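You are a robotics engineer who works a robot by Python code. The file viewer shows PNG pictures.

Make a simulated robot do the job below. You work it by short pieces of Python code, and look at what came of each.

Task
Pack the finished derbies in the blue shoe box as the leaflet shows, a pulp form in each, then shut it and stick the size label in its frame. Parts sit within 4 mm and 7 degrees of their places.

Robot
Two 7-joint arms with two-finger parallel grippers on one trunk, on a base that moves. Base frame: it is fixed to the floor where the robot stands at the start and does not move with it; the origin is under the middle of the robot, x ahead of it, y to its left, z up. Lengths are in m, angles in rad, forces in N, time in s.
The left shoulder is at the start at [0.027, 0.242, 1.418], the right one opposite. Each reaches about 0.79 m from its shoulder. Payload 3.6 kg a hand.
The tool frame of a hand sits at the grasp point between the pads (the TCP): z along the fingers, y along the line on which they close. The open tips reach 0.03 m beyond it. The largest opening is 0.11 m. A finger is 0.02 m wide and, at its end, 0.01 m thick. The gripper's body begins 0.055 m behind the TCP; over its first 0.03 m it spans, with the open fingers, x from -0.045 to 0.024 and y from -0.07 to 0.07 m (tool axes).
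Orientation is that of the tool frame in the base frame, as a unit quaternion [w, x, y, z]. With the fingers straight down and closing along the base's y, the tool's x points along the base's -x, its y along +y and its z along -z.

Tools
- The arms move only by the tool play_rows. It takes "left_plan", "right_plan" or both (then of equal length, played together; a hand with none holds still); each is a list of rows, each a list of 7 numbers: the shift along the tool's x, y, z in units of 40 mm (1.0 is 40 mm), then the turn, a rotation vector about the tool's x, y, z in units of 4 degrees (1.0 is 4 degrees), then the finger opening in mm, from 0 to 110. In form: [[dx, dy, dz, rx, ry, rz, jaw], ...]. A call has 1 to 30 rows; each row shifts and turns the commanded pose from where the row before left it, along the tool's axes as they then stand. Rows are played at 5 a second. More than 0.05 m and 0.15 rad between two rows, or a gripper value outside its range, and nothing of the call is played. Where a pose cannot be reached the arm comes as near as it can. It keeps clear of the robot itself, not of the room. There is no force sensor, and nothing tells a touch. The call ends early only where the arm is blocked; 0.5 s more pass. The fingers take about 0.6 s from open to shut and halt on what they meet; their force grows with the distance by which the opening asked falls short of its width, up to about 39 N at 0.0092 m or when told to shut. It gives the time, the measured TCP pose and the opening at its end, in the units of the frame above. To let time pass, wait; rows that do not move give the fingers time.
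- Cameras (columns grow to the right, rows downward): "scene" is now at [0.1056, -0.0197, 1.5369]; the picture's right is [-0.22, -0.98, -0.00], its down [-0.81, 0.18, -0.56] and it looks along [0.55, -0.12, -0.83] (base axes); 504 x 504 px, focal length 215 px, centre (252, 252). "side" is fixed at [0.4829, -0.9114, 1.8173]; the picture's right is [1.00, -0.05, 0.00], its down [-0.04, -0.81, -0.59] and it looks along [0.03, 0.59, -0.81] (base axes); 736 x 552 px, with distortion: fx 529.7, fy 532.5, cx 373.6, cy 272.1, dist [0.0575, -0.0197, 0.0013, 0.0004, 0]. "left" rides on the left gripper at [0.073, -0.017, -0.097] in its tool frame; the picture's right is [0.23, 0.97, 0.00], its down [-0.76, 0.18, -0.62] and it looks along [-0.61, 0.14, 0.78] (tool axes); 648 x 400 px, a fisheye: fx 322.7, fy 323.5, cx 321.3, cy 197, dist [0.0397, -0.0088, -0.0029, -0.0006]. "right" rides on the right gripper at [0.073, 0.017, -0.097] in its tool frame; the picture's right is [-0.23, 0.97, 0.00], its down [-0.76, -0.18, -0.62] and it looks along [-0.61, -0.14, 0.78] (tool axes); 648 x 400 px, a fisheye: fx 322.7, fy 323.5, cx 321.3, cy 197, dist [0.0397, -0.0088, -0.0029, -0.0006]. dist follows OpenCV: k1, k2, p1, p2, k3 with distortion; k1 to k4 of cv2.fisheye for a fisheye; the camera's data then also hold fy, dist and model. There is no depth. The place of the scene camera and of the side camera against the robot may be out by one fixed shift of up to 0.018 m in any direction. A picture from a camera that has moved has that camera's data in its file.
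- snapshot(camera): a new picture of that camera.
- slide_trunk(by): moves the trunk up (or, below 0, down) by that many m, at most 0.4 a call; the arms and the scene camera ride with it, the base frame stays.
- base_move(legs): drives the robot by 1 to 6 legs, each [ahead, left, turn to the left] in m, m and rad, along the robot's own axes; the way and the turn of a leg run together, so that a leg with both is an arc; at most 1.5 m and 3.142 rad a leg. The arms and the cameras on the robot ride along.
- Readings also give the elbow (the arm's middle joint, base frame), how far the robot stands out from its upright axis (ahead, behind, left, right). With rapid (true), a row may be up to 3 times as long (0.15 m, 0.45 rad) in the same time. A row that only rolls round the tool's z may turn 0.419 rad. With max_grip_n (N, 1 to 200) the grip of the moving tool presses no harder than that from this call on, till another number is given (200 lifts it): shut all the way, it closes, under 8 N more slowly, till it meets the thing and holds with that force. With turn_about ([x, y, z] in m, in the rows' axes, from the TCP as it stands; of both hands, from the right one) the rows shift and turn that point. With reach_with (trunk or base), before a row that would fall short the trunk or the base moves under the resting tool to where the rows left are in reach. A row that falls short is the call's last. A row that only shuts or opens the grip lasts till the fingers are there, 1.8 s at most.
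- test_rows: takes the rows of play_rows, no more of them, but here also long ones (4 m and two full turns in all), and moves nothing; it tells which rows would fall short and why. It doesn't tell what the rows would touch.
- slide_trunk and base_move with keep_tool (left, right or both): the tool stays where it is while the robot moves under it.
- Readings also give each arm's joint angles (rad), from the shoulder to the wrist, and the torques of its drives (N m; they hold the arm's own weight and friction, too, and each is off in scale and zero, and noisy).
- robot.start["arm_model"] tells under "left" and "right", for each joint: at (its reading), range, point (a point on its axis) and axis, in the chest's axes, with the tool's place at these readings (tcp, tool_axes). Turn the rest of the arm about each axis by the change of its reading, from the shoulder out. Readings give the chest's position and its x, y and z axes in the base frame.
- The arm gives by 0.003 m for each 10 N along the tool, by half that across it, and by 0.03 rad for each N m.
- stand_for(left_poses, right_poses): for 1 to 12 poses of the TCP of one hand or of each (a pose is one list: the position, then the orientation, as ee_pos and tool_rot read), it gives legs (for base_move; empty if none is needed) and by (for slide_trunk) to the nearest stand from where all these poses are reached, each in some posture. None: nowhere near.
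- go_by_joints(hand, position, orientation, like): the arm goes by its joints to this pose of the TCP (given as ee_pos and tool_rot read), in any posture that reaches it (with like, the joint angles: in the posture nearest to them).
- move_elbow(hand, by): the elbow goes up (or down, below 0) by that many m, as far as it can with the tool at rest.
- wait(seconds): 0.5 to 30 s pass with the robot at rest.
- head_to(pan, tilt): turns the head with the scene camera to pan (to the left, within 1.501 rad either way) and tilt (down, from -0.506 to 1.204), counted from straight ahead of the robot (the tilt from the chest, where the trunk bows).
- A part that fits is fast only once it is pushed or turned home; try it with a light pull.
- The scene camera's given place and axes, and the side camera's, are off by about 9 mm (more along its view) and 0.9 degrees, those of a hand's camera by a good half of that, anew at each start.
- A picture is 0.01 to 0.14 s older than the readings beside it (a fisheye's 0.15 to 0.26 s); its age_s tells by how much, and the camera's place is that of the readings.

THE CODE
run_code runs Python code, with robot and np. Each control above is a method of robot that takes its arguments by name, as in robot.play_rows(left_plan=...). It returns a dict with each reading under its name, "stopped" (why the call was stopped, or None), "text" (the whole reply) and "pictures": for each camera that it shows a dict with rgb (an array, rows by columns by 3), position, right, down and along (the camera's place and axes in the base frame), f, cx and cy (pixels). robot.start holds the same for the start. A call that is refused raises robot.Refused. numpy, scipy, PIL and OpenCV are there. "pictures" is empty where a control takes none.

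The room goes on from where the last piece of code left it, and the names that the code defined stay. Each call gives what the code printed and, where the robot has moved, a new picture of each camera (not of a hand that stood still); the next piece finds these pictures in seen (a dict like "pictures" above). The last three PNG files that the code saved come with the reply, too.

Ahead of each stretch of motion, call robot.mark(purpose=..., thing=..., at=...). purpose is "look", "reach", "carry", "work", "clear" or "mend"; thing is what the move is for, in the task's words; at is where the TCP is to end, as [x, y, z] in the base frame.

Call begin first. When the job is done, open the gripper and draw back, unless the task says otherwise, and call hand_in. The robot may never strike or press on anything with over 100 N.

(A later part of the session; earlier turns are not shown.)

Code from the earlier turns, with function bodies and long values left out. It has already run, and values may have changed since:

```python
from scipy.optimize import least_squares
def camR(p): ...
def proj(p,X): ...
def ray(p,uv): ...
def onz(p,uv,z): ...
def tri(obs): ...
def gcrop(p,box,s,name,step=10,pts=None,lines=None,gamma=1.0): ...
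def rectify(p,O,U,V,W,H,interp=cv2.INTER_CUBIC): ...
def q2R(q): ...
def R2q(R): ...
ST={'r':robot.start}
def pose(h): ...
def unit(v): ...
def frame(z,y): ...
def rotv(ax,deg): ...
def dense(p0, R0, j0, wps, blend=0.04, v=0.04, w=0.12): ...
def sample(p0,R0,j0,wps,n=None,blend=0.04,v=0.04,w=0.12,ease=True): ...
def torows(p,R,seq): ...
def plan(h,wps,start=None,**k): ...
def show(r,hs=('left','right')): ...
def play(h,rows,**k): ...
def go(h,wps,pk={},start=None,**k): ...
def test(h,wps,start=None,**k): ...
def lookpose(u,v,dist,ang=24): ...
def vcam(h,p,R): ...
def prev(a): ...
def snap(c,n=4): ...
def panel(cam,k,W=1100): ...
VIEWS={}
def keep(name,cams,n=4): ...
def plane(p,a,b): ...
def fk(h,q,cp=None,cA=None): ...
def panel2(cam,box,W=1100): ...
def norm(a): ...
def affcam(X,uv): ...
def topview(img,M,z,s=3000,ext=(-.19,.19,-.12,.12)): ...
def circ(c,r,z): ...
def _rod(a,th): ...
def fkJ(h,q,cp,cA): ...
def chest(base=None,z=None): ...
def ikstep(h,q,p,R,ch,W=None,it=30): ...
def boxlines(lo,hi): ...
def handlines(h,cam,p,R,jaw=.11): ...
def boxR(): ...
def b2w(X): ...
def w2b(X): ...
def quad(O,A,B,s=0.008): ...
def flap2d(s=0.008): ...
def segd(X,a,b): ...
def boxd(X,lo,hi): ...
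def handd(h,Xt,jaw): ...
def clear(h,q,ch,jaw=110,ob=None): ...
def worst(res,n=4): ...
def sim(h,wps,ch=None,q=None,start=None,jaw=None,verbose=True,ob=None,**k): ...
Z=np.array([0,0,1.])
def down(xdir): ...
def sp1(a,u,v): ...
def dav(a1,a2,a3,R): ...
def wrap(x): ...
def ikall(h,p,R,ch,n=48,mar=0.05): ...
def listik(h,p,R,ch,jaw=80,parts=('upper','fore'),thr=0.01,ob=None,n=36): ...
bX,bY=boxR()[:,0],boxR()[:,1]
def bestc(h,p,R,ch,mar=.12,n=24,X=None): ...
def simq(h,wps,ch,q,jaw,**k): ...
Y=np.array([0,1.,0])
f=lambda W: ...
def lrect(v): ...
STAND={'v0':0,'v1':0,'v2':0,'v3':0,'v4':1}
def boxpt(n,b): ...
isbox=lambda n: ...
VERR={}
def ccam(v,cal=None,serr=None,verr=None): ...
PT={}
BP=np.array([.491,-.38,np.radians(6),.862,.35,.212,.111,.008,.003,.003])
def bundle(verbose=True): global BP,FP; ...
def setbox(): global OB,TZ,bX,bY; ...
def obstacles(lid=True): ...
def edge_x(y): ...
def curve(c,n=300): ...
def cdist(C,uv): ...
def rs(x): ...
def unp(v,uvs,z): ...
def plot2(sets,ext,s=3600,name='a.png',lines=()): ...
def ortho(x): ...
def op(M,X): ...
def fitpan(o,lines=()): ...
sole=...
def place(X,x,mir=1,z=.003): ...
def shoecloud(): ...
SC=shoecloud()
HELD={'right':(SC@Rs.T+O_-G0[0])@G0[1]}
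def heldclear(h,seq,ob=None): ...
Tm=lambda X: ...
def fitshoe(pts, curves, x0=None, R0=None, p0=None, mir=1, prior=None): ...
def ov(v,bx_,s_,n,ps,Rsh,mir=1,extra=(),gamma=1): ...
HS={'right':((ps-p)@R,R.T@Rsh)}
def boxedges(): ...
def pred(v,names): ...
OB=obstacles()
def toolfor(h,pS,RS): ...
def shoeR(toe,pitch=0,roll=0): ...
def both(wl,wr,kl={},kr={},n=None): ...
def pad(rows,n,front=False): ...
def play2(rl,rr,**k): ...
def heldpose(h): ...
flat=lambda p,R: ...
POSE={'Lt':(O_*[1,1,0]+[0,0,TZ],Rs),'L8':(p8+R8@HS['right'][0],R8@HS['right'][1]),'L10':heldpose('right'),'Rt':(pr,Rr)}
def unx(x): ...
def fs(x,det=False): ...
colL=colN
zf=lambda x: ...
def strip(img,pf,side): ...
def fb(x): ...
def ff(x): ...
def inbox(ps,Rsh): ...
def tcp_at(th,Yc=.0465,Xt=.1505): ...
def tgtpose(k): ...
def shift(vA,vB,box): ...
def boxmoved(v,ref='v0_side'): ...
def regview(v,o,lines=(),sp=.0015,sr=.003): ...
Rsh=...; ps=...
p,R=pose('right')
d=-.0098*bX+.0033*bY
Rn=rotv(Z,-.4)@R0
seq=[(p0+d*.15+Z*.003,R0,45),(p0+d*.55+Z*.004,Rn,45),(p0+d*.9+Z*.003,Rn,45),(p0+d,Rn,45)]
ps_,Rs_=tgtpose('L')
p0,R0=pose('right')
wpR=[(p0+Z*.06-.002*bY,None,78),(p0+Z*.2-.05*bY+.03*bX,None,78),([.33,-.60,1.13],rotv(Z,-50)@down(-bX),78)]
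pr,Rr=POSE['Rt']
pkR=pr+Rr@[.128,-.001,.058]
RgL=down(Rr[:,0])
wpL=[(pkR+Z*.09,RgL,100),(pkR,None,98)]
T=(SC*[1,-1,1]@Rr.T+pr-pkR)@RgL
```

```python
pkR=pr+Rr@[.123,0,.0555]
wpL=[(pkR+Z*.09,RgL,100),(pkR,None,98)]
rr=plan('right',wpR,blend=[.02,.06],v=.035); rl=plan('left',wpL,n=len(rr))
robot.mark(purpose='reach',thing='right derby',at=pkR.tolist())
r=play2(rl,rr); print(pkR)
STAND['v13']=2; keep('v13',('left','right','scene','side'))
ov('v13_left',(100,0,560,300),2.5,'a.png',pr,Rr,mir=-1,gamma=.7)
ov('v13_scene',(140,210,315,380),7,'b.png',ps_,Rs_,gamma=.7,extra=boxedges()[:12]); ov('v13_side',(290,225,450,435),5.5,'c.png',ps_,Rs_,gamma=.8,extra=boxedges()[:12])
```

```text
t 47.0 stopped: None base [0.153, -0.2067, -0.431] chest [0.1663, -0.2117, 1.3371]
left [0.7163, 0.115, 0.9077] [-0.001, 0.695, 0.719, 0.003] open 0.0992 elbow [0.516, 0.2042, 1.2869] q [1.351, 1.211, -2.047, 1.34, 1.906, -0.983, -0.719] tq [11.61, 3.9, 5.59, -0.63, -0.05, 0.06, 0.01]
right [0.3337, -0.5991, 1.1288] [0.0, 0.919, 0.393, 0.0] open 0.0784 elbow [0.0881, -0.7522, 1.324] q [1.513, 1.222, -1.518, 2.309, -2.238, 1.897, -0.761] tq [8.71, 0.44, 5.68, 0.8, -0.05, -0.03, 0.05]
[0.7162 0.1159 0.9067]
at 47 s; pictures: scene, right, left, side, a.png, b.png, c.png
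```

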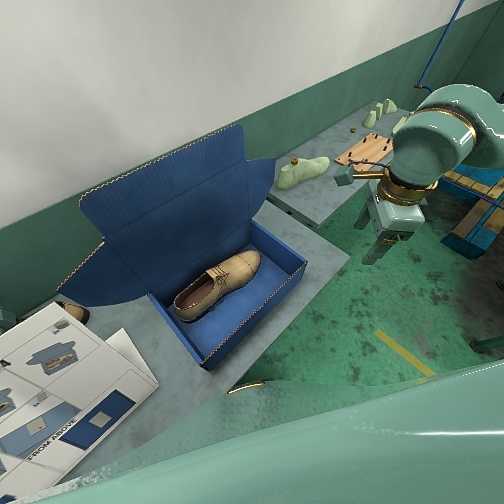

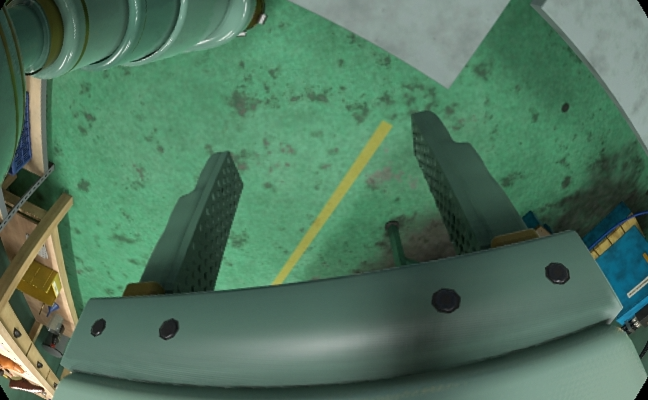

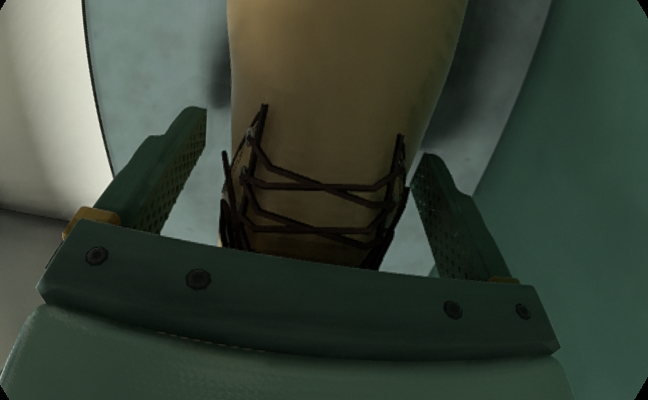

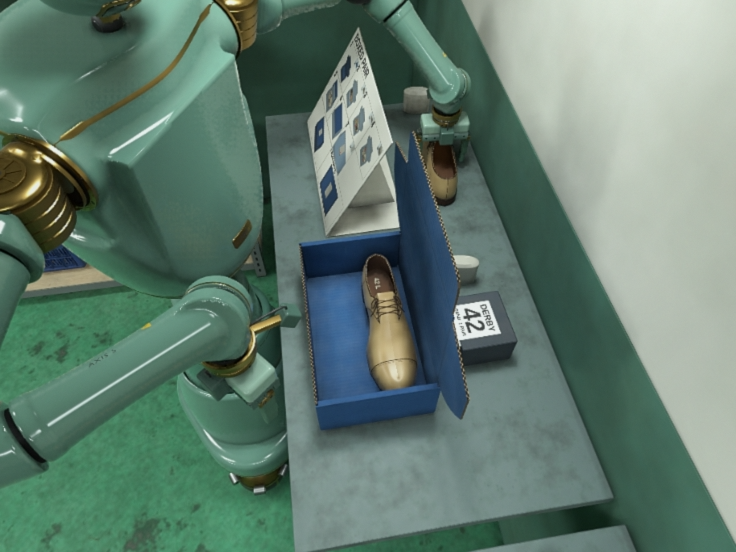

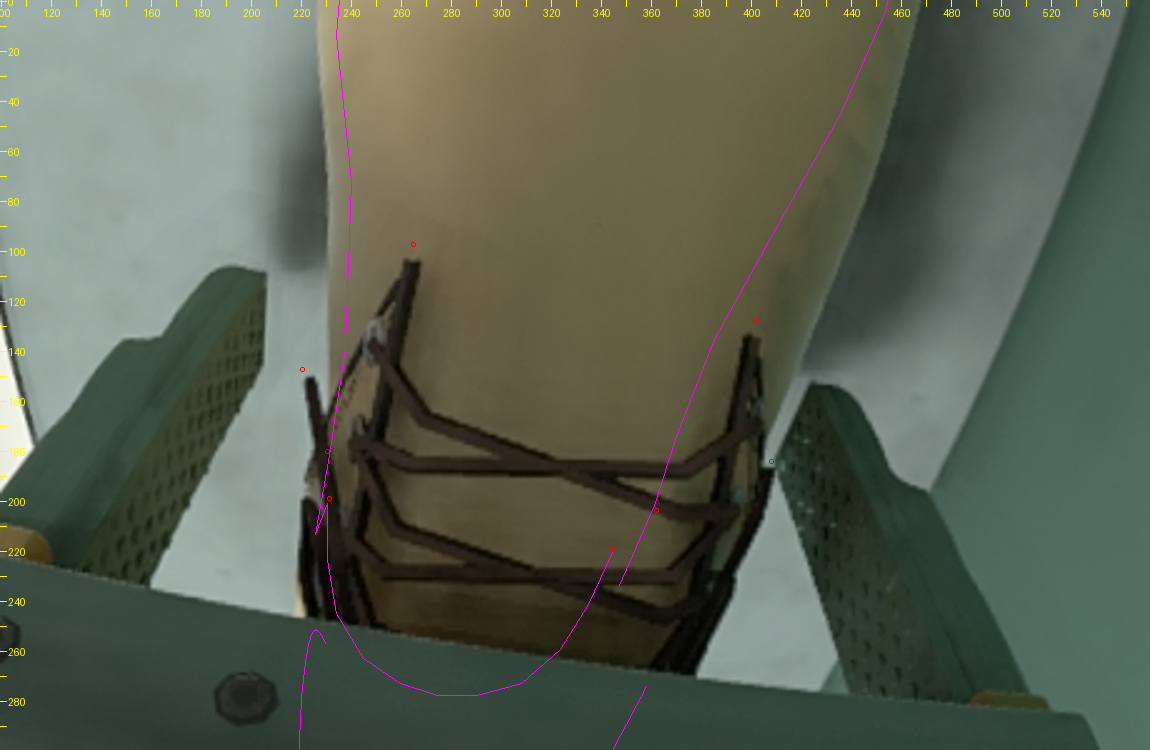

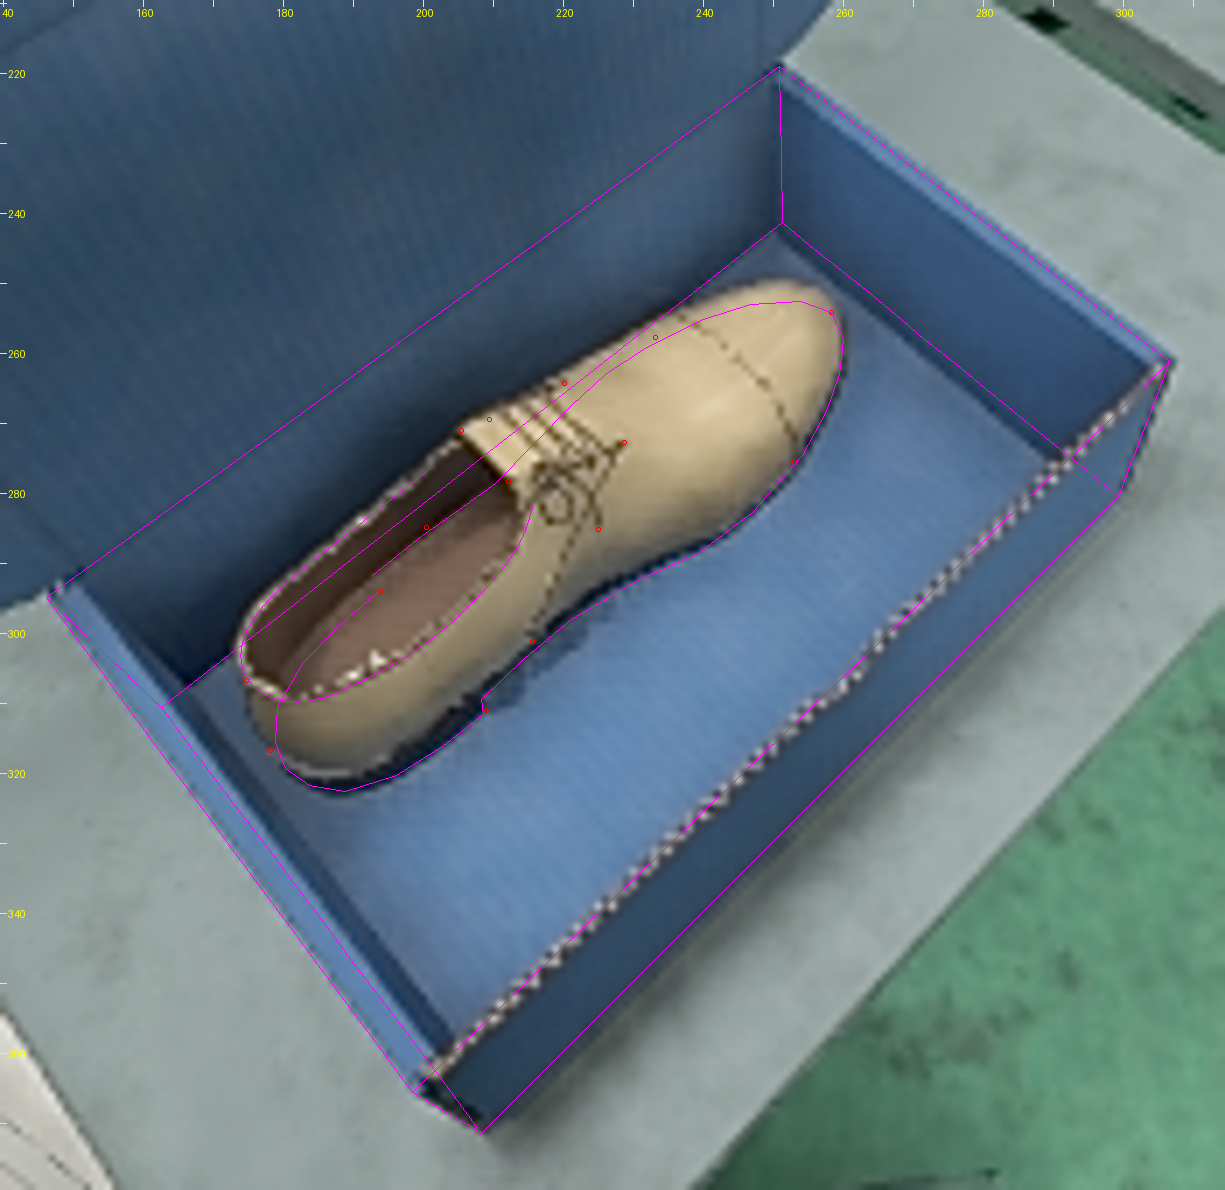

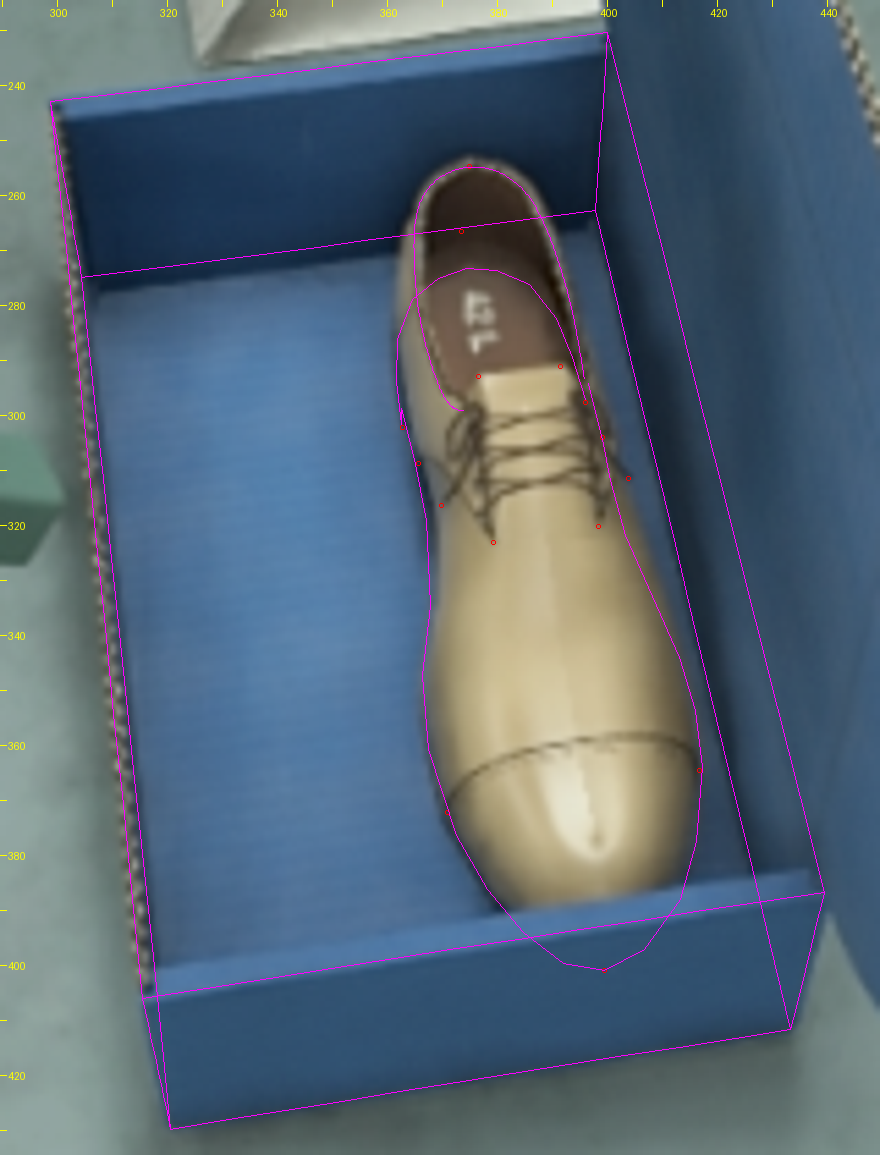

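```python
robot.mark(purpose='reach',thing='right derby',at=pose('left')[0].tolist())
r=play('left',[[0,0,0,0,0,0,45]])
STAND['v14']=2; keep('v14',('left','side'))
p0,R0=pose('left'); HS['left']=((pr-p0)@R0,R0.T@Rr); HELD['left']=(SC*[1,-1,1]@Rr.T+pr-p0)@R0
OB['shoeL']=SC@Rs_.T+ps_
pR_,RR_=tgtpose('R'); pe,Re=toolfor('left',pR_,RR_); print(w2b(pe))
for wp in ([(p0+Z*.29,None),([.56,.0,1.2],rotv(Z,-15)@R0),([.50,-.16,1.19],rotv(Z,-15)@R0),(b2w([.02,-.04,.23]),Re)],
           [(p0+Z*.29,None),([.57,.02,1.21],rotv(Z,-20)@R0),([.51,-.14,1.21],rotv(Z,-20)@R0),([.47,-.3,1.15],Re),(b2w([.02,-.045,.2]),Re)]):
    q,e,m,W=sim('left',wp,blend=.06); print(heldclear('left',sample(p0,R0,45,wp,blend=.06)))
    sim('left',[(pe,None)],q=q,jaw=74)
gcrop(VIEWS['v14_left'],(100,0,560,300),2.5,'a.png',gamma=.7)
```

```text
t 47.8 stopped: None base [0.153, -0.2068, -0.431] chest [0.1664, -0.212, 1.3371]
left [0.7166, 0.1151, 0.9075] [0.0, 0.695, 0.719, 0.003] open 0.0749 elbow [0.5157, 0.2033, 1.2886] q [1.349, 1.211, -2.047, 1.339, 1.908, -0.983, -0.721] tq [9.75, 4.29, 5.2, -1.04, -0.08, -0.24, 0.03]
[ 0.0225 -0.0456  0.0593]
24 rows err 0.0001 lim 0.07 dq 0.16 q [ 1.68  0.05 -1.84  1.68  2.06 -1.55  1.04] elbow [ 0.564 -0.141  1.348] [('body-lid', 0.037, 16), ('fing-lid', 0.037, 14), ('fore-lid', 0.04, 23), ('fing-table', 0.046, 0), ('wrist-wall', 0.05, 0)]
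{'lid': (0.008, 11), 'box': (0.062, 23), 'leaf': (0.016, 16), 'wall': (0.056, 2), 'post': (0.521, 11), 'table': (0.019, 0), 'shoeL': (0.071, 23)}
6 rows err 0.0000 lim 0.36 dq 0.09 q [ 1.31 -0.04 -1.99  1.39  1.69 -1.34  0.9 ] elbow [ 0.534 -0.157  1.23 ] [('upper-lid', 0.0, 3), ('fing-shoeL', 0.001, 5), ('fore-lid', 0.001, 2), ('body-box', 0.002, 5), ('fing-box', 0.006, 5)]
25 rows err 0.0001 lim 0.09 dq 0.16 q [ 1.63  0.03 -1.88  1.66  1.99 -1.5   1.04] elbow [ 0.562 -0.146  1.33 ] [('fore-lid', 0.025, 24), ('upper-lid', 0.034, 24), ('body-lid', 0.035, 16), ('fing-table', 0.046, 0), ('fing-lid', 0.046, 15)]
{'lid': (0.012, 16), 'box': (0.032, 24), 'leaf': (0.028, 16), 'wall': (0.056, 2), 'post': (0.528, 11), 'table': (0.019, 0), 'shoeL': (0.047, 24)}
6 rows err 0.0000 lim 0.36 dq 0.07 q [ 1.31 -0.04 -2.    1.39  1.69 -1.33  0.9 ] elbow [ 0.534 -0.158  1.231] [('upper-lid', 0.0, 3), ('fing-shoeL', 0.001, 5), ('fore-lid', 0.002, 2), ('body-box', 0.002, 5), ('fing-box', 0.006, 5)]
at 48 s; pictures: scene, left, side, a.png
```

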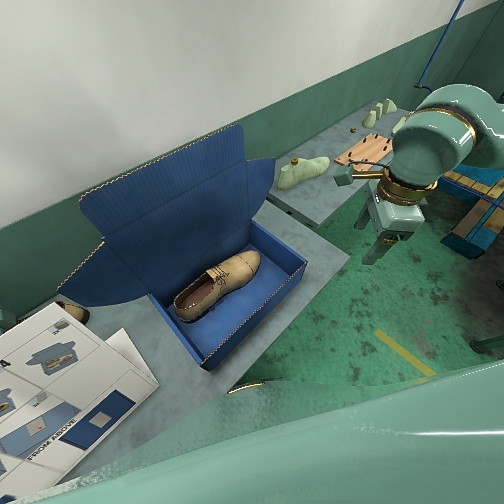

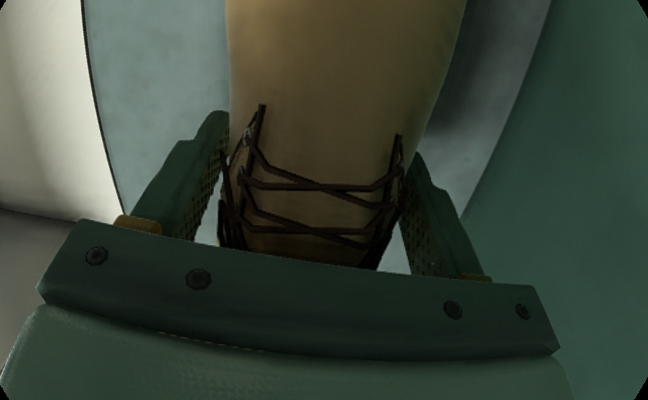

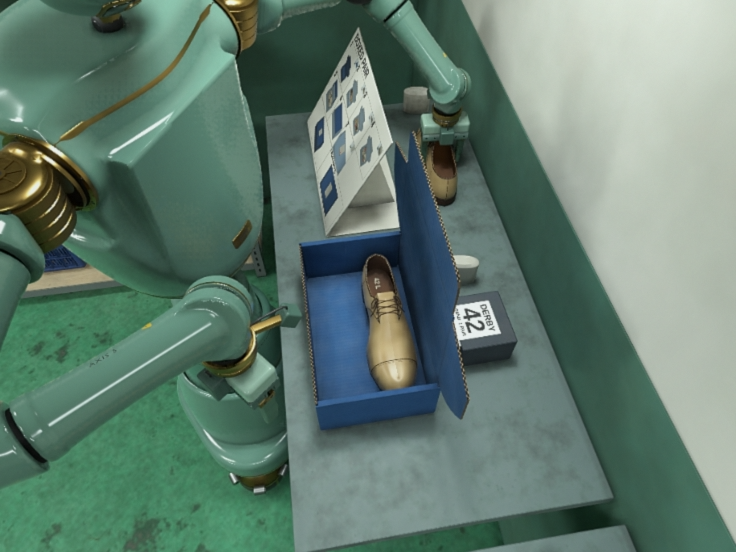

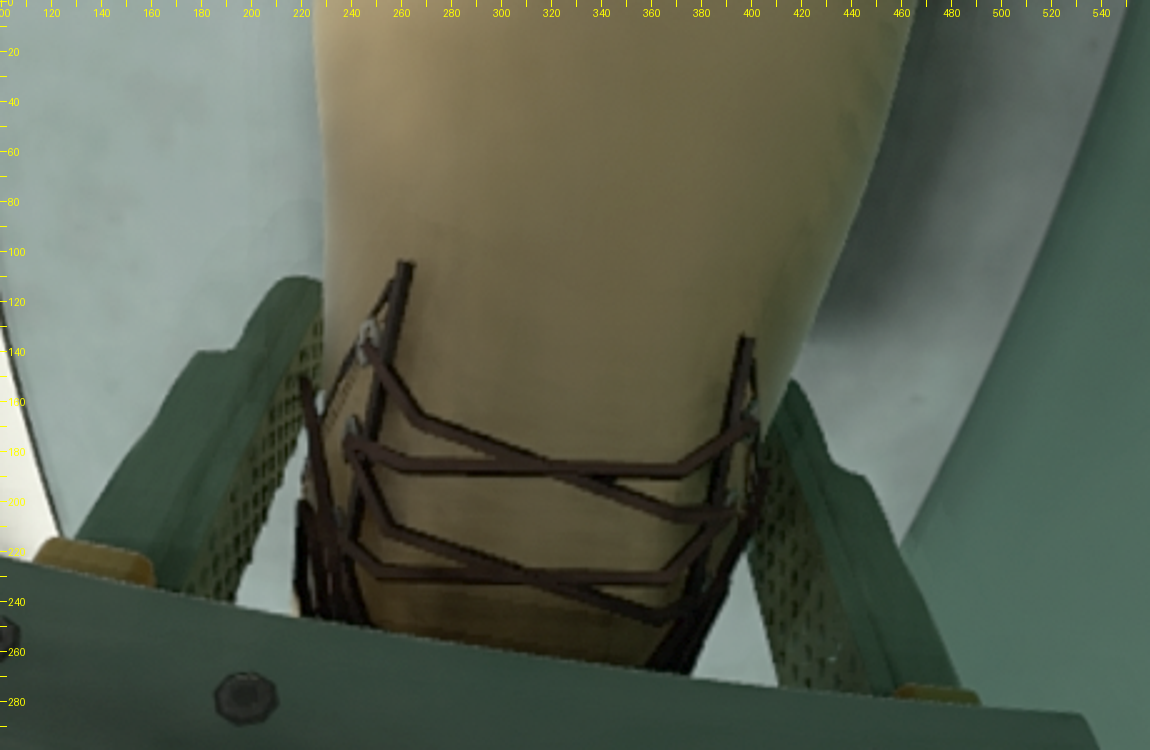

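```python
ch=chest()
arm=lambda res:worst({k:v for k,v in res.items() if k.split('-')[0] in('upper','fore')},2)
for nm_,pp_ in(('place',pe),('hover',b2w([.02,-.045,.23]))):
    print(nm_)
    for q in ikall('left',pp_,Re,ch,n=48,mar=.02):
        if q[5]<0: print(q.round(2),fkJ('left',q,*ch)[0][3].round(3),arm(clear('left',q,ch,75)))
```

```text
place
[ 0.3  -0.36 -0.58  1.39  0.65 -2.25  0.41] [ 0.319 -0.153  1.065] [('fore-box', 0.061), ('upper-box', 0.067)]
[ 0.35 -0.29 -0.67  1.39  0.78 -2.27  0.5 ] [ 0.339 -0.143  1.063] [('fore-box', 0.058), ('upper-box', 0.063)]
[ 0.4  -0.23 -0.76  1.39  0.9  -2.27  0.59] [ 0.359 -0.135  1.063] [('fore-box', 0.058), ('upper-box', 0.064)]
[ 0.46 -0.18 -0.85  1.39  1.   -2.25  0.67] [ 0.38  -0.128  1.067] [('fore-box', 0.061), ('upper-box', 0.07)]
[ 0.52 -0.13 -0.94  1.39  1.1  -2.21  0.73] [ 0.401 -0.122  1.072] [('fore-box', 0.065), ('upper-leaf', 0.07)]
[ 0.59 -0.08 -1.04  1.39  1.18 -2.16  0.78] [ 0.421 -0.118  1.08 ] [('upper-leaf', 0.056), ('fore-leaf', 0.068)]
[ 0.66 -0.04 -1.14  1.39  1.25 -2.1   0.82] [ 0.441 -0.116  1.09 ] [('upper-leaf', 0.045), ('fore-leaf', 0.057)]
[ 0.74 -0.01 -1.24  1.39  1.32 -2.03  0.85] [ 0.459 -0.115  1.103] [('upper-leaf', 0.035), ('fore-leaf', 0.047)]
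[ 0.82  0.01 -1.34  1.39  1.38 -1.94  0.88] [ 0.476 -0.116  1.117] [('upper-leaf', 0.029), ('fore-leaf', 0.041)]
[ 0.9   0.02 -1.45  1.39  1.43 -1.86  0.89] [ 0.491 -0.119  1.132] [('upper-leaf', 0.025), ('upper-lid', 0.026)]
[ 0.98  0.03 -1.55  1.39  1.48 -1.77  0.91] [ 0.504 -0.123  1.15 ] [('upper-lid', 0.014), ('upper-leaf', 0.025)]
[ 1.06  0.03 -1.66  1.39  1.53 -1.67  0.91] [ 0.515 -0.129  1.168] [('upper-lid', 0.008), ('fore-lid', 0.02)]
[ 1.14  0.01 -1.76  1.39  1.58 -1.57  0.91] [ 0.524 -0.136  1.187] [('upper-lid', 0.009), ('fore-lid', 0.021)]
[ 1.21 -0.   -1.86  1.39  1.63 -1.47  0.91] [ 0.53  -0.145  1.206] [('upper-lid', 0.016), ('fore-lid', 0.021)]
[ 1.29 -0.03 -1.97  1.39  1.68 -1.37  0.9 ] [ 0.534 -0.155  1.226] [('upper-lid', 0.009), ('fore-lid', 0.015)]
[ 1.36 -0.07 -2.07  1.39  1.73 -1.26  0.89] [ 0.535 -0.165  1.245] [('upper-lid', 0.002), ('fore-lid', 0.012)]
[ 1.43 -0.11 -2.16  1.39  1.78 -1.16  0.87] [ 0.533 -0.177  1.263] [('upper-lid', -0.001), ('fore-lid', 0.01)]
[ 1.5  -0.16 -2.26  1.39  1.85 -1.05  0.84] [ 0.528 -0.189  1.281] [('upper-lid', 0.005), ('fore-lid', 0.016)]
[ 1.56 -0.21 -2.35  1.39  1.92 -0.95  0.81] [ 0.521 -0.202  1.298] [('upper-lid', 0.018), ('fore-lid', 0.029)]
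[ 1.61 -0.27 -2.44  1.39  2.   -0.85  0.76] [ 0.512 -0.215  1.313] [('upper-lid', 0.036), ('fore-lid', 0.043)]
[ 1.67 -0.33 -2.53  1.39  2.1  -0.75  0.69] [ 0.5   -0.228  1.326] [('upper-lid', 0.055), ('fore-lid', 0.057)]
hover
[ 0.96 -0.04 -1.09  1.69  2.13 -2.81  1.61] [ 0.501 -0.139  1.157] [('upper-lid', 0.02), ('fore-lid', 0.032)]
[ 1.05  0.   -1.18  1.69  2.04 -2.58  1.47] [ 0.518 -0.135  1.177] [('upper-lid', 0.009), ('fore-lid', 0.021)]
[ 1.13  0.04 -1.27  1.69  2.01 -2.4   1.39] [ 0.533 -0.132  1.199] [('upper-lid', 0.01), ('fore-lid', 0.021)]
[ 1.23  0.06 -1.37  1.69  1.99 -2.24  1.32] [ 0.546 -0.13   1.222] [('fore-lid', 0.012), ('upper-lid', 0.019)]
[ 1.32  0.07 -1.47  1.69  1.99 -2.08  1.26] [ 0.555 -0.13   1.247] [('fore-lid', 0.005), ('upper-lid', 0.014)]
[ 1.41  0.08 -1.56  1.69  2.   -1.94  1.21] [ 0.562 -0.132  1.273] [('fore-lid', 0.002), ('upper-lid', 0.013)]
[ 1.51  0.08 -1.66  1.69  2.01 -1.8   1.16] [ 0.565 -0.134  1.299] [('fore-lid', 0.01), ('upper-lid', 0.02)]
[ 1.6   0.06 -1.76  1.69  2.03 -1.66  1.11] [ 0.566 -0.139  1.326] [('fore-lid', 0.025), ('upper-lid', 0.034)]
[ 1.69  0.04 -1.86  1.69  2.06 -1.53  1.05] [ 0.563 -0.144  1.352] [('fore-lid', 0.043), ('upper-lid', 0.053)]
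[ 1.78  0.01 -1.95  1.69  2.1  -1.41  1.  ] [ 0.556 -0.151  1.377] [('fore-lid', 0.061), ('upper-lid', 0.073)]
[ 1.87 -0.03 -2.04  1.69  2.15 -1.28  0.93] [ 0.547 -0.159  1.401] [('fore-lid', 0.075), ('upper-lid', 0.095)]
[ 1.95 -0.08 -2.12  1.69  2.21 -1.16  0.86] [ 0.535 -0.167  1.423] [('fore-lid', 0.086), ('upper-lid', 0.117)]
[ 2.03 -0.13 -2.21  1.69  2.28 -1.05  0.78] [ 0.52  -0.177  1.443] [('fore-lid', 0.094), ('upper-lid', 0.14)]
[ 2.1  -0.19 -2.29  1.69  2.37 -0.94  0.68] [ 0.503 -0.187  1.461] [('fore-lid', 0.099), ('upper-lid', 0.161)]
[ 2.17 -0.25 -2.36  1.69  2.49 -0.84  0.57] [ 0.484 -0.198  1.476] [('fore-lid', 0.102), ('upper-lid', 0.181)]
[ 2.24 -0.32 -2.43  1.69  2.64 -0.76  0.43] [ 0.462 -0.209  1.488] [('fore-lid', 0.104), ('upper-lid', 0.199)]
at 48 s; pictures: none, as the robot has not moved
```

```python
def chestz(z):
    cp,cA=chest(); b=ST['r']['robot x, y, heading']
    pit=np.interp(z,[1.337,1.42],[2.6,1.1]); Rz=rotv(Z,np.degrees(b[2])); off=np.interp(z,[1.337,1.42],[.0145,.006])
    return np.array([b[0],b[1],0])+Rz@[off,0,z],Rz@rotv(Y,pit)
print(chest(),chestz(1.337))
qL=np.array(ST['r']['left_joint angles'])
for dz in (.06,.09):
    c=chestz(1.337+dz); q0,_=ikstep('left',qL,p0+Z*dz,R0,c)
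    for wp in ([(p0+Z*.31,None),([.575,.03,1.22],rotv(Z,-22)@R0),([.51,-.14,1.22],rotv(Z,-25)@R0),([.46,-.3,1.16],rotv(Z,-5)@R0),(b2w([.02,-.045,.2]),Re)],):
        q,e,m,W=sim('left',wp,c,q0,blend=.06); print(heldclear('left',sample(p0+Z*dz,R0,45,wp,blend=.06)))
        q,e,m,W=sim('left',[(pe,None)],c,q,jaw=74); print(arm({k:v[0] for k,v in W.items()}))
```

```text
(array([ 0.1664, -0.212 ,  1.3371]), array([[ 0.9083,  0.4161,  0.0427],
       [-0.4156,  0.9093, -0.0196],
       [-0.047 ,  0.    ,  0.9989]])) (array([ 0.1662, -0.2129,  1.337 ]), array([[ 0.9076,  0.4178,  0.0412],
       [-0.4173,  0.9085, -0.019 ],
       [-0.0454,  0.    ,  0.999 ]]))
24 rows err 0.0001 lim 0.09 dq 0.16 q [ 1.48  0.01 -1.94  1.56  1.85 -1.43  0.98] elbow [ 0.55  -0.149  1.348] [('body-lid', 0.037, 15), ('fore-lid', 0.042, 23), ('upper-lid', 0.051, 23), ('wrist-wall', 0.051, 3), ('fing-lid', 0.053, 14)]
{'lid': (0.014, 15), 'box': (0.032, 23), 'leaf': (0.034, 16), 'wall': (0.056, 4), 'post': (0.532, 10), 'table': (0.079, 0), 'shoeL': (0.047, 23)}
6 rows err 0.0000 lim 0.31 dq 0.09 q [ 1.15 -0.09 -2.02  1.17  1.61 -1.24  0.76] elbow [ 0.504 -0.162  1.252] [('fing-shoeL', 0.001, 5), ('body-box', 0.002, 5), ('fing-box', 0.006, 5), ('upper-lid', 0.021, 3), ('fore-lid', 0.022, 2)]
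[('upper-lid', 0.021), ('fore-lid', 0.022)]
24 rows err 0.0001 lim 0.10 dq 0.16 q [ 1.39 -0.   -1.95  1.49  1.79 -1.4   0.94] elbow [ 0.542 -0.149  1.355] [('body-lid', 0.037, 15), ('fore-lid', 0.05, 23), ('wrist-wall', 0.051, 0), ('fing-lid', 0.053, 14), ('body-wall', 0.053, 2)]
{'lid': (0.014, 15), 'box': (0.032, 23), 'leaf': (0.036, 15), 'wall': (0.056, 2), 'post': (0.531, 9), 'table': (0.109, 0), 'shoeL': (0.047, 23)}
6 rows err 0.0000 lim 0.27 dq 0.11 q [ 1.06 -0.13 -2.02  1.02  1.58 -1.19  0.67] elbow [ 0.484 -0.165  1.261] [('fing-shoeL', 0.001, 5), ('body-box', 0.002, 5), ('fing-box', 0.006, 5), ('fing-table', 0.03, 5), ('body-shoeL', 0.03, 5)]
[('upper-lid', 0.034), ('fore-lid', 0.035)]
at 48 s; pictures: none, as the robot has not moved
```

```python
robot.mark(purpose='carry',thing='right derby',at=(p0+Z*.085).tolist())
r=robot.slide_trunk(by=.085); show(r)
STAND['v15']=2; keep('v15',('left','side'))
print(shift('v14_left','v15_left',(240,90,300,200)),shift('v14_left','v15_left',(350,125,415,230)))
ps,Rsh=heldpose('left'); ov('v15_side',(400,60,480,210),7,'a.png',ps,Rsh,mir=-1)
```

```text
t 49.4 stopped: None base [0.153, -0.2067, -0.431] chest [0.1577, -0.2064, 1.4243]
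left [0.7173, 0.1173, 0.9903] [0.0, 0.695, 0.719, 0.002] open 0.0749 elbow [0.4853, 0.2125, 1.331] q [0.803, 1.196, -1.299, 1.29, 1.761, -1.23, -0.67] tq [12.94, 10.43, 7.22, -0.24, 0.04, -0.17, -0.11]
right [0.3333, -0.5994, 1.2153] [0.0, 0.919, 0.394, -0.001] open 0.0784 elbow [0.0833, -0.7458, 1.3929] q [1.323, 1.19, -1.337, 2.267, -2.309, 1.986, -0.831] tq [9.04, 2.6, 6.32, 1.31, 0.12, -0.01, -0.01]
(array([ 0.18, -1.59]), 0.949) (array([ 0.33, -1.19]), 0.975)
at 49 s; pictures: scene, right, left, side, a.png
```

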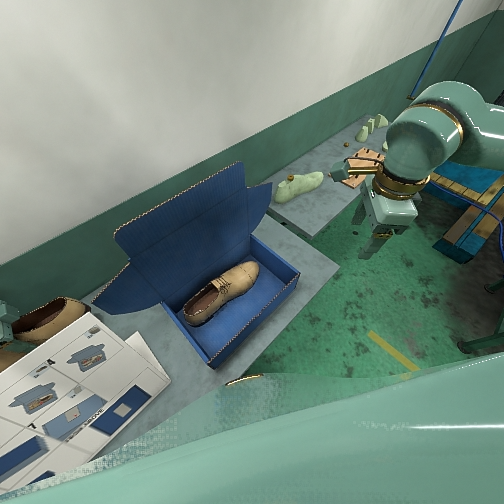

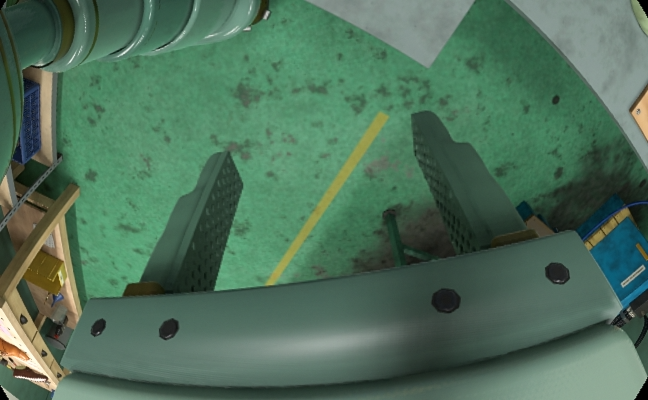

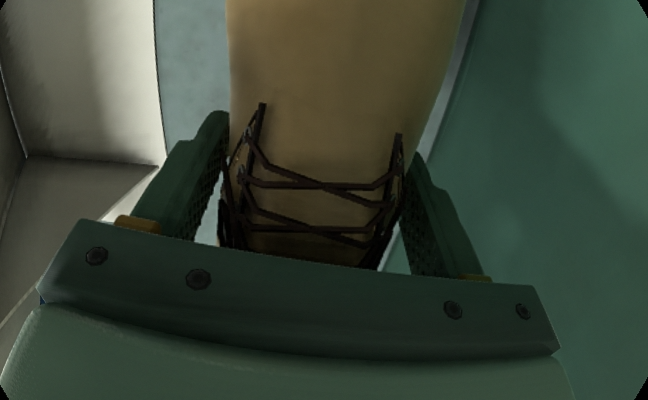

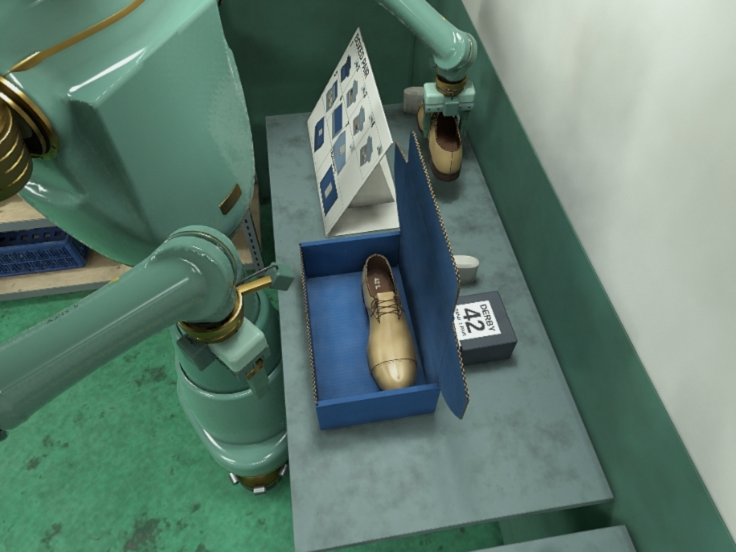

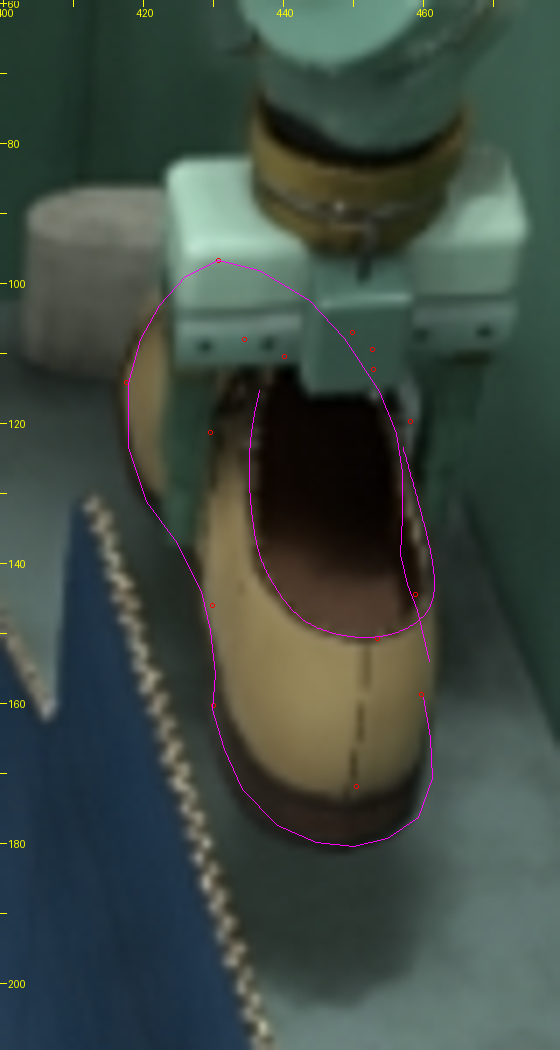

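```python
p0,R0=pose('left')
hvR=b2w([.0225,-.0455,.19])
wp=[([.712,.117,1.25],None),([.57,.03,1.245],rotv(Z,-20)@R0),([.50,-.15,1.245],rotv(Z,-20)@R0),([.455,-.32,1.17],Re),(hvR,Re)]
q,e,m,W=sim('left',wp,blend=.07); print(heldclear('left',sample(p0,R0,45,wp,blend=.07)))
q,e,m,W=sim('left',[(pe,None)],q=q,jaw=74); print(arm({k:v[0] for k,v in W.items()}))
rl=plan('left',wp,blend=.07); t=robot.test_rows(left_plan=rl); print(t['text'])
if t.get('every row is in reach') is not None and 'every row is in reach' in t['text'] and min(v[0] for v in heldclear('left',sample(p0,R0,45,wp,blend=.07)).values())>.015:
    robot.mark(purpose='carry',thing='right derby',at=hvR.tolist())
    r=play('left',rl); print(hvR)
    STAND['v16']=2; keep('v16',('left','side','scene'))
    ps,Rsh=heldpose('left'); ov('v16_side',(290,200,450,420),5,'a.png',ps,Rsh,mir=-1); ov('v16_scene',(150,200,320,380),6,'b.png',ps,Rsh,mir=-1,gamma=.7)
```

```text
25 rows err 0.0000 lim 0.08 dq 0.20 q [ 1.    0.03 -1.48  1.45  1.58 -1.9   0.97] elbow [ 0.506 -0.119  1.251] [('fore-lid', 0.035, 22), ('body-lid', 0.05, 16), ('wrist-wall', 0.05, 0), ('body-wall', 0.052, 0), ('upper-lid', 0.053, 23)]
{'lid': (0.039, 16), 'box': (0.022, 24), 'leaf': (0.061, 16), 'wall': (0.056, 0), 'post': (0.523, 10), 'table': (0.102, 0), 'shoeL': (0.04, 24)}
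5 rows err 0.0000 lim 0.32 dq 0.12 q [ 0.8  -0.08 -1.53  1.01  1.26 -1.51  0.61] elbow [ 0.451 -0.134  1.205] [('fing-shoeL', 0.001, 4), ('body-box', 0.002, 4), ('fing-box', 0.006, 4), ('fing-table', 0.03, 4), ('body-shoeL', 0.03, 4)]
[('fore-lid', 0.05), ('upper-lid', 0.058)]
every row is in reach
t 55.5 stopped: None base [0.153, -0.2067, -0.431] chest [0.1572, -0.2074, 1.4224]
left [0.4594, -0.4017, 1.0439] [0.0, 0.665, 0.747, 0.002] open 0.0749 elbow [0.5086, -0.1204, 1.2527] q [1.016, 0.045, -1.492, 1.468, 1.606, -1.897, 0.988] tq [16.41, -3.55, 7.82, 3.64, 0.14, -0.08, -0.04]
[ 0.4586 -0.4035  1.0413]
at 56 s; pictures: scene, left, side, a.png, b.png
```

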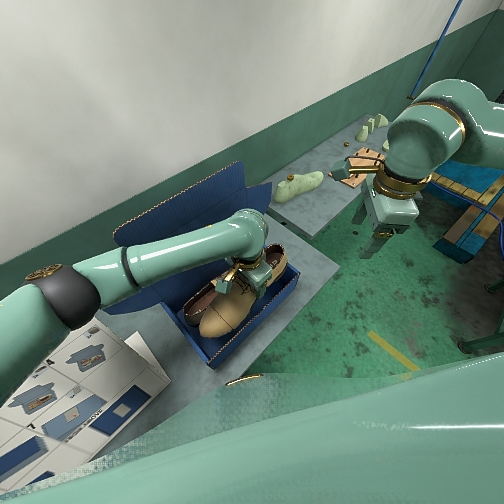

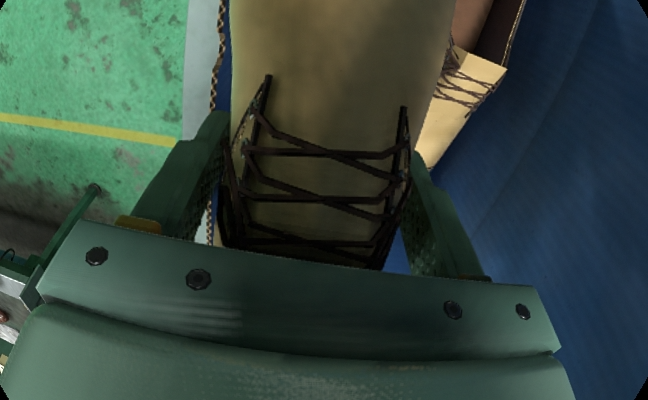

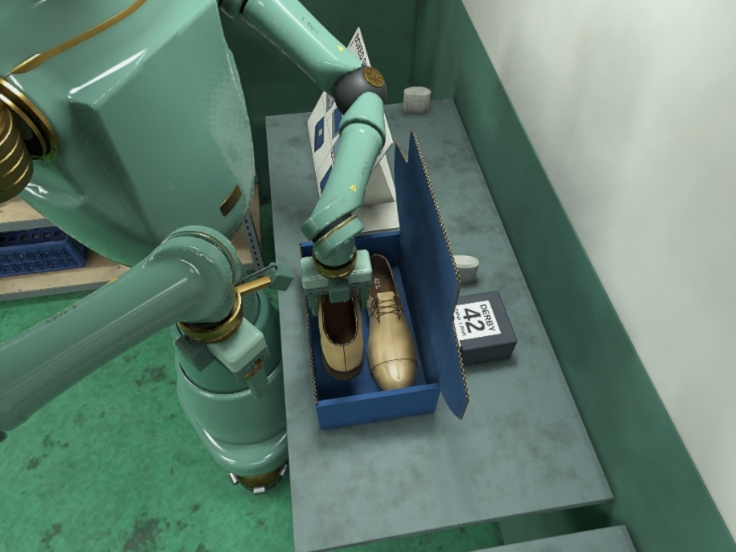

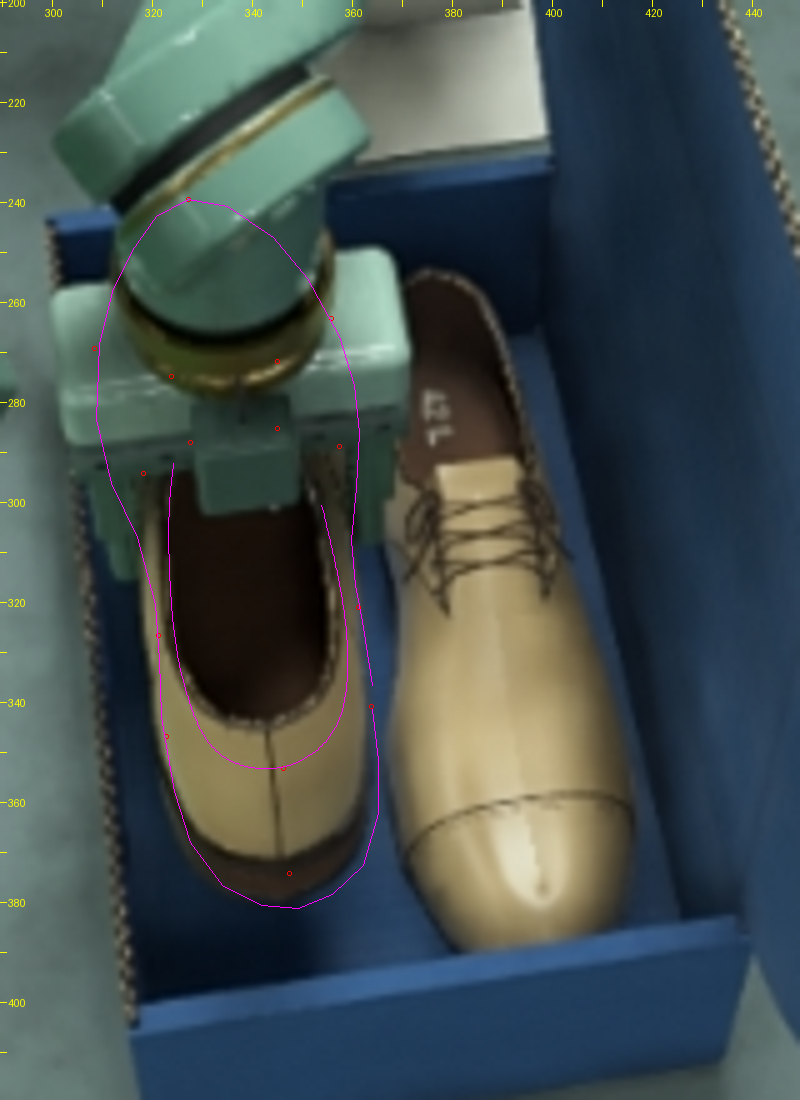

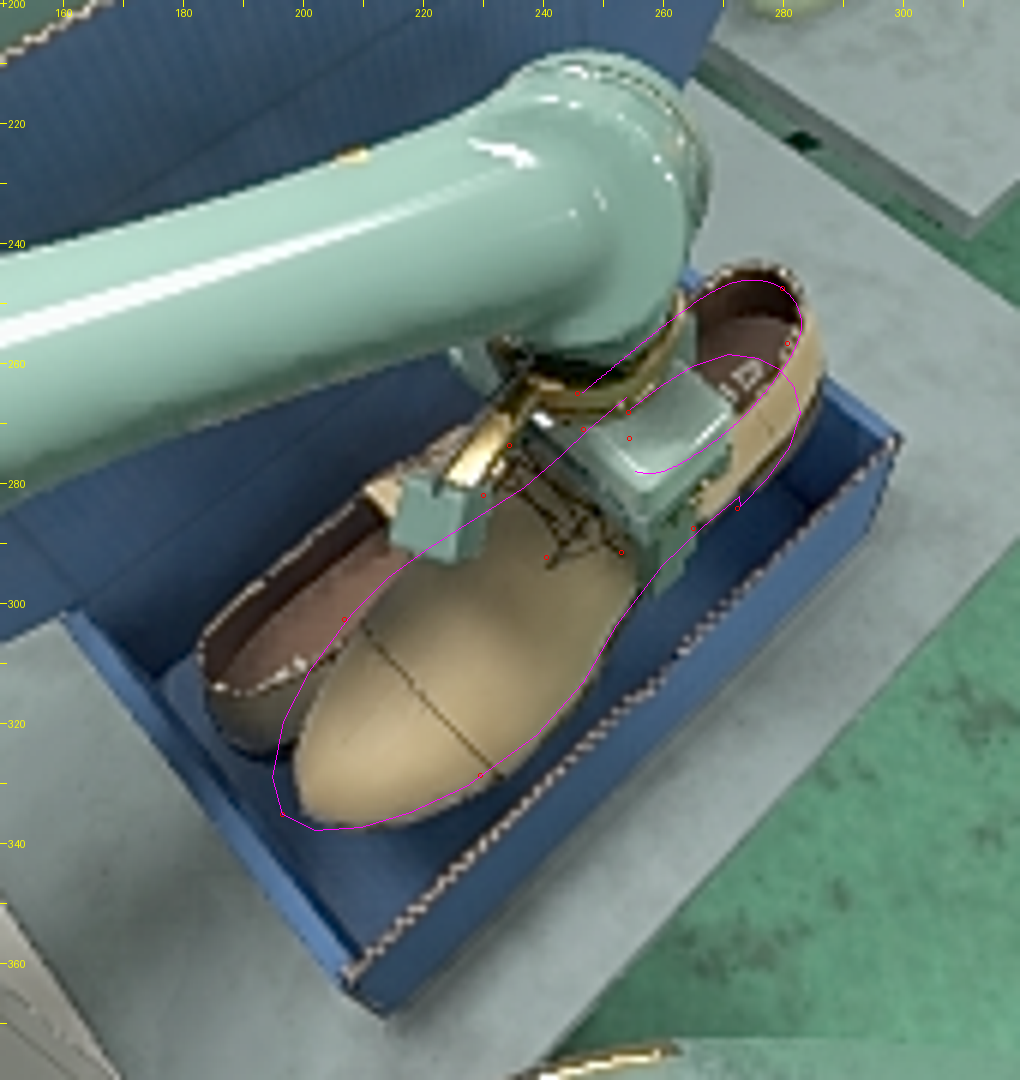

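```python
regview('v16_scene',dict(FLT=(206.3,363.7),FLO=(213.3,369),FRT=(299.7,272.3),BLT=(159.3,301.5)))
ps,Rsh=heldpose('left')
pts=[('v16_side','heel',(343,344.5)),('v16_side','heelb',(345.5,371)),('v16_scene','sR',(241,294)),('v16_scene','capR',(233.3,329.3)),('v16_scene','capL',(209.3,303.3)),('v16_left','sR',(269.3,74)),('v16_left','sL',(403,105.5))]
cv=[('v16_side',curve(colL),[(323,310),(324,325),(328,337),(335,343.3),(351,342),(356,333),(355.5,318),(352.5,303)]),('v16_scene',curve(colL),[(266,250),(271,245.3),(277,243.7),(282,246.5),(283.3,252),(280,260),(273,268)])]
gcrop(VIEWS['v16_left'],(220,50,440,280),5,'a.png',gamma=.6)
ps,Rsh=fitshoe(pts,cv,R0=Rsh,p0=ps,mir=-1); print(inbox(ps,Rsh)); p,R=pose('left'); print('tcp in shoe',(p-ps)@Rsh)
ov('v16_side',(290,260,400,400),7,'b.png',ps,Rsh,mir=-1); ov('v16_scene',(180,230,300,350),8,'c.png',ps,Rsh,mir=-1,gamma=.7)
```

```text
v16_scene verr [ 0.1  0.8 -0.4  1.   0.8  1.7] [-0.4 -0.2  0.1 -0.2  0.  -0.1  0.1  0.7]
res [ 1.   0.8 -1.2 -0.3 -0.4 -1.1 -0.2 -1.4  2.  -0.8 -0.3 -0.2  0.2 -0.4
 -1.1 -1.  -1.2 -1.  -0.  -0.7 -1.4 -1.4 -2.  -0.9 -0.6 -0.6 -0.5  0.2
 -0.2]
(array([ 0.0081, -0.0489,  0.1367]), 'yaw 179.5 pitch 7.8 roll 2.4')
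tcp in shoe [ 0.1228 -0.0023  0.0538]
at 56 s; pictures: a.png, b.png, c.png
```

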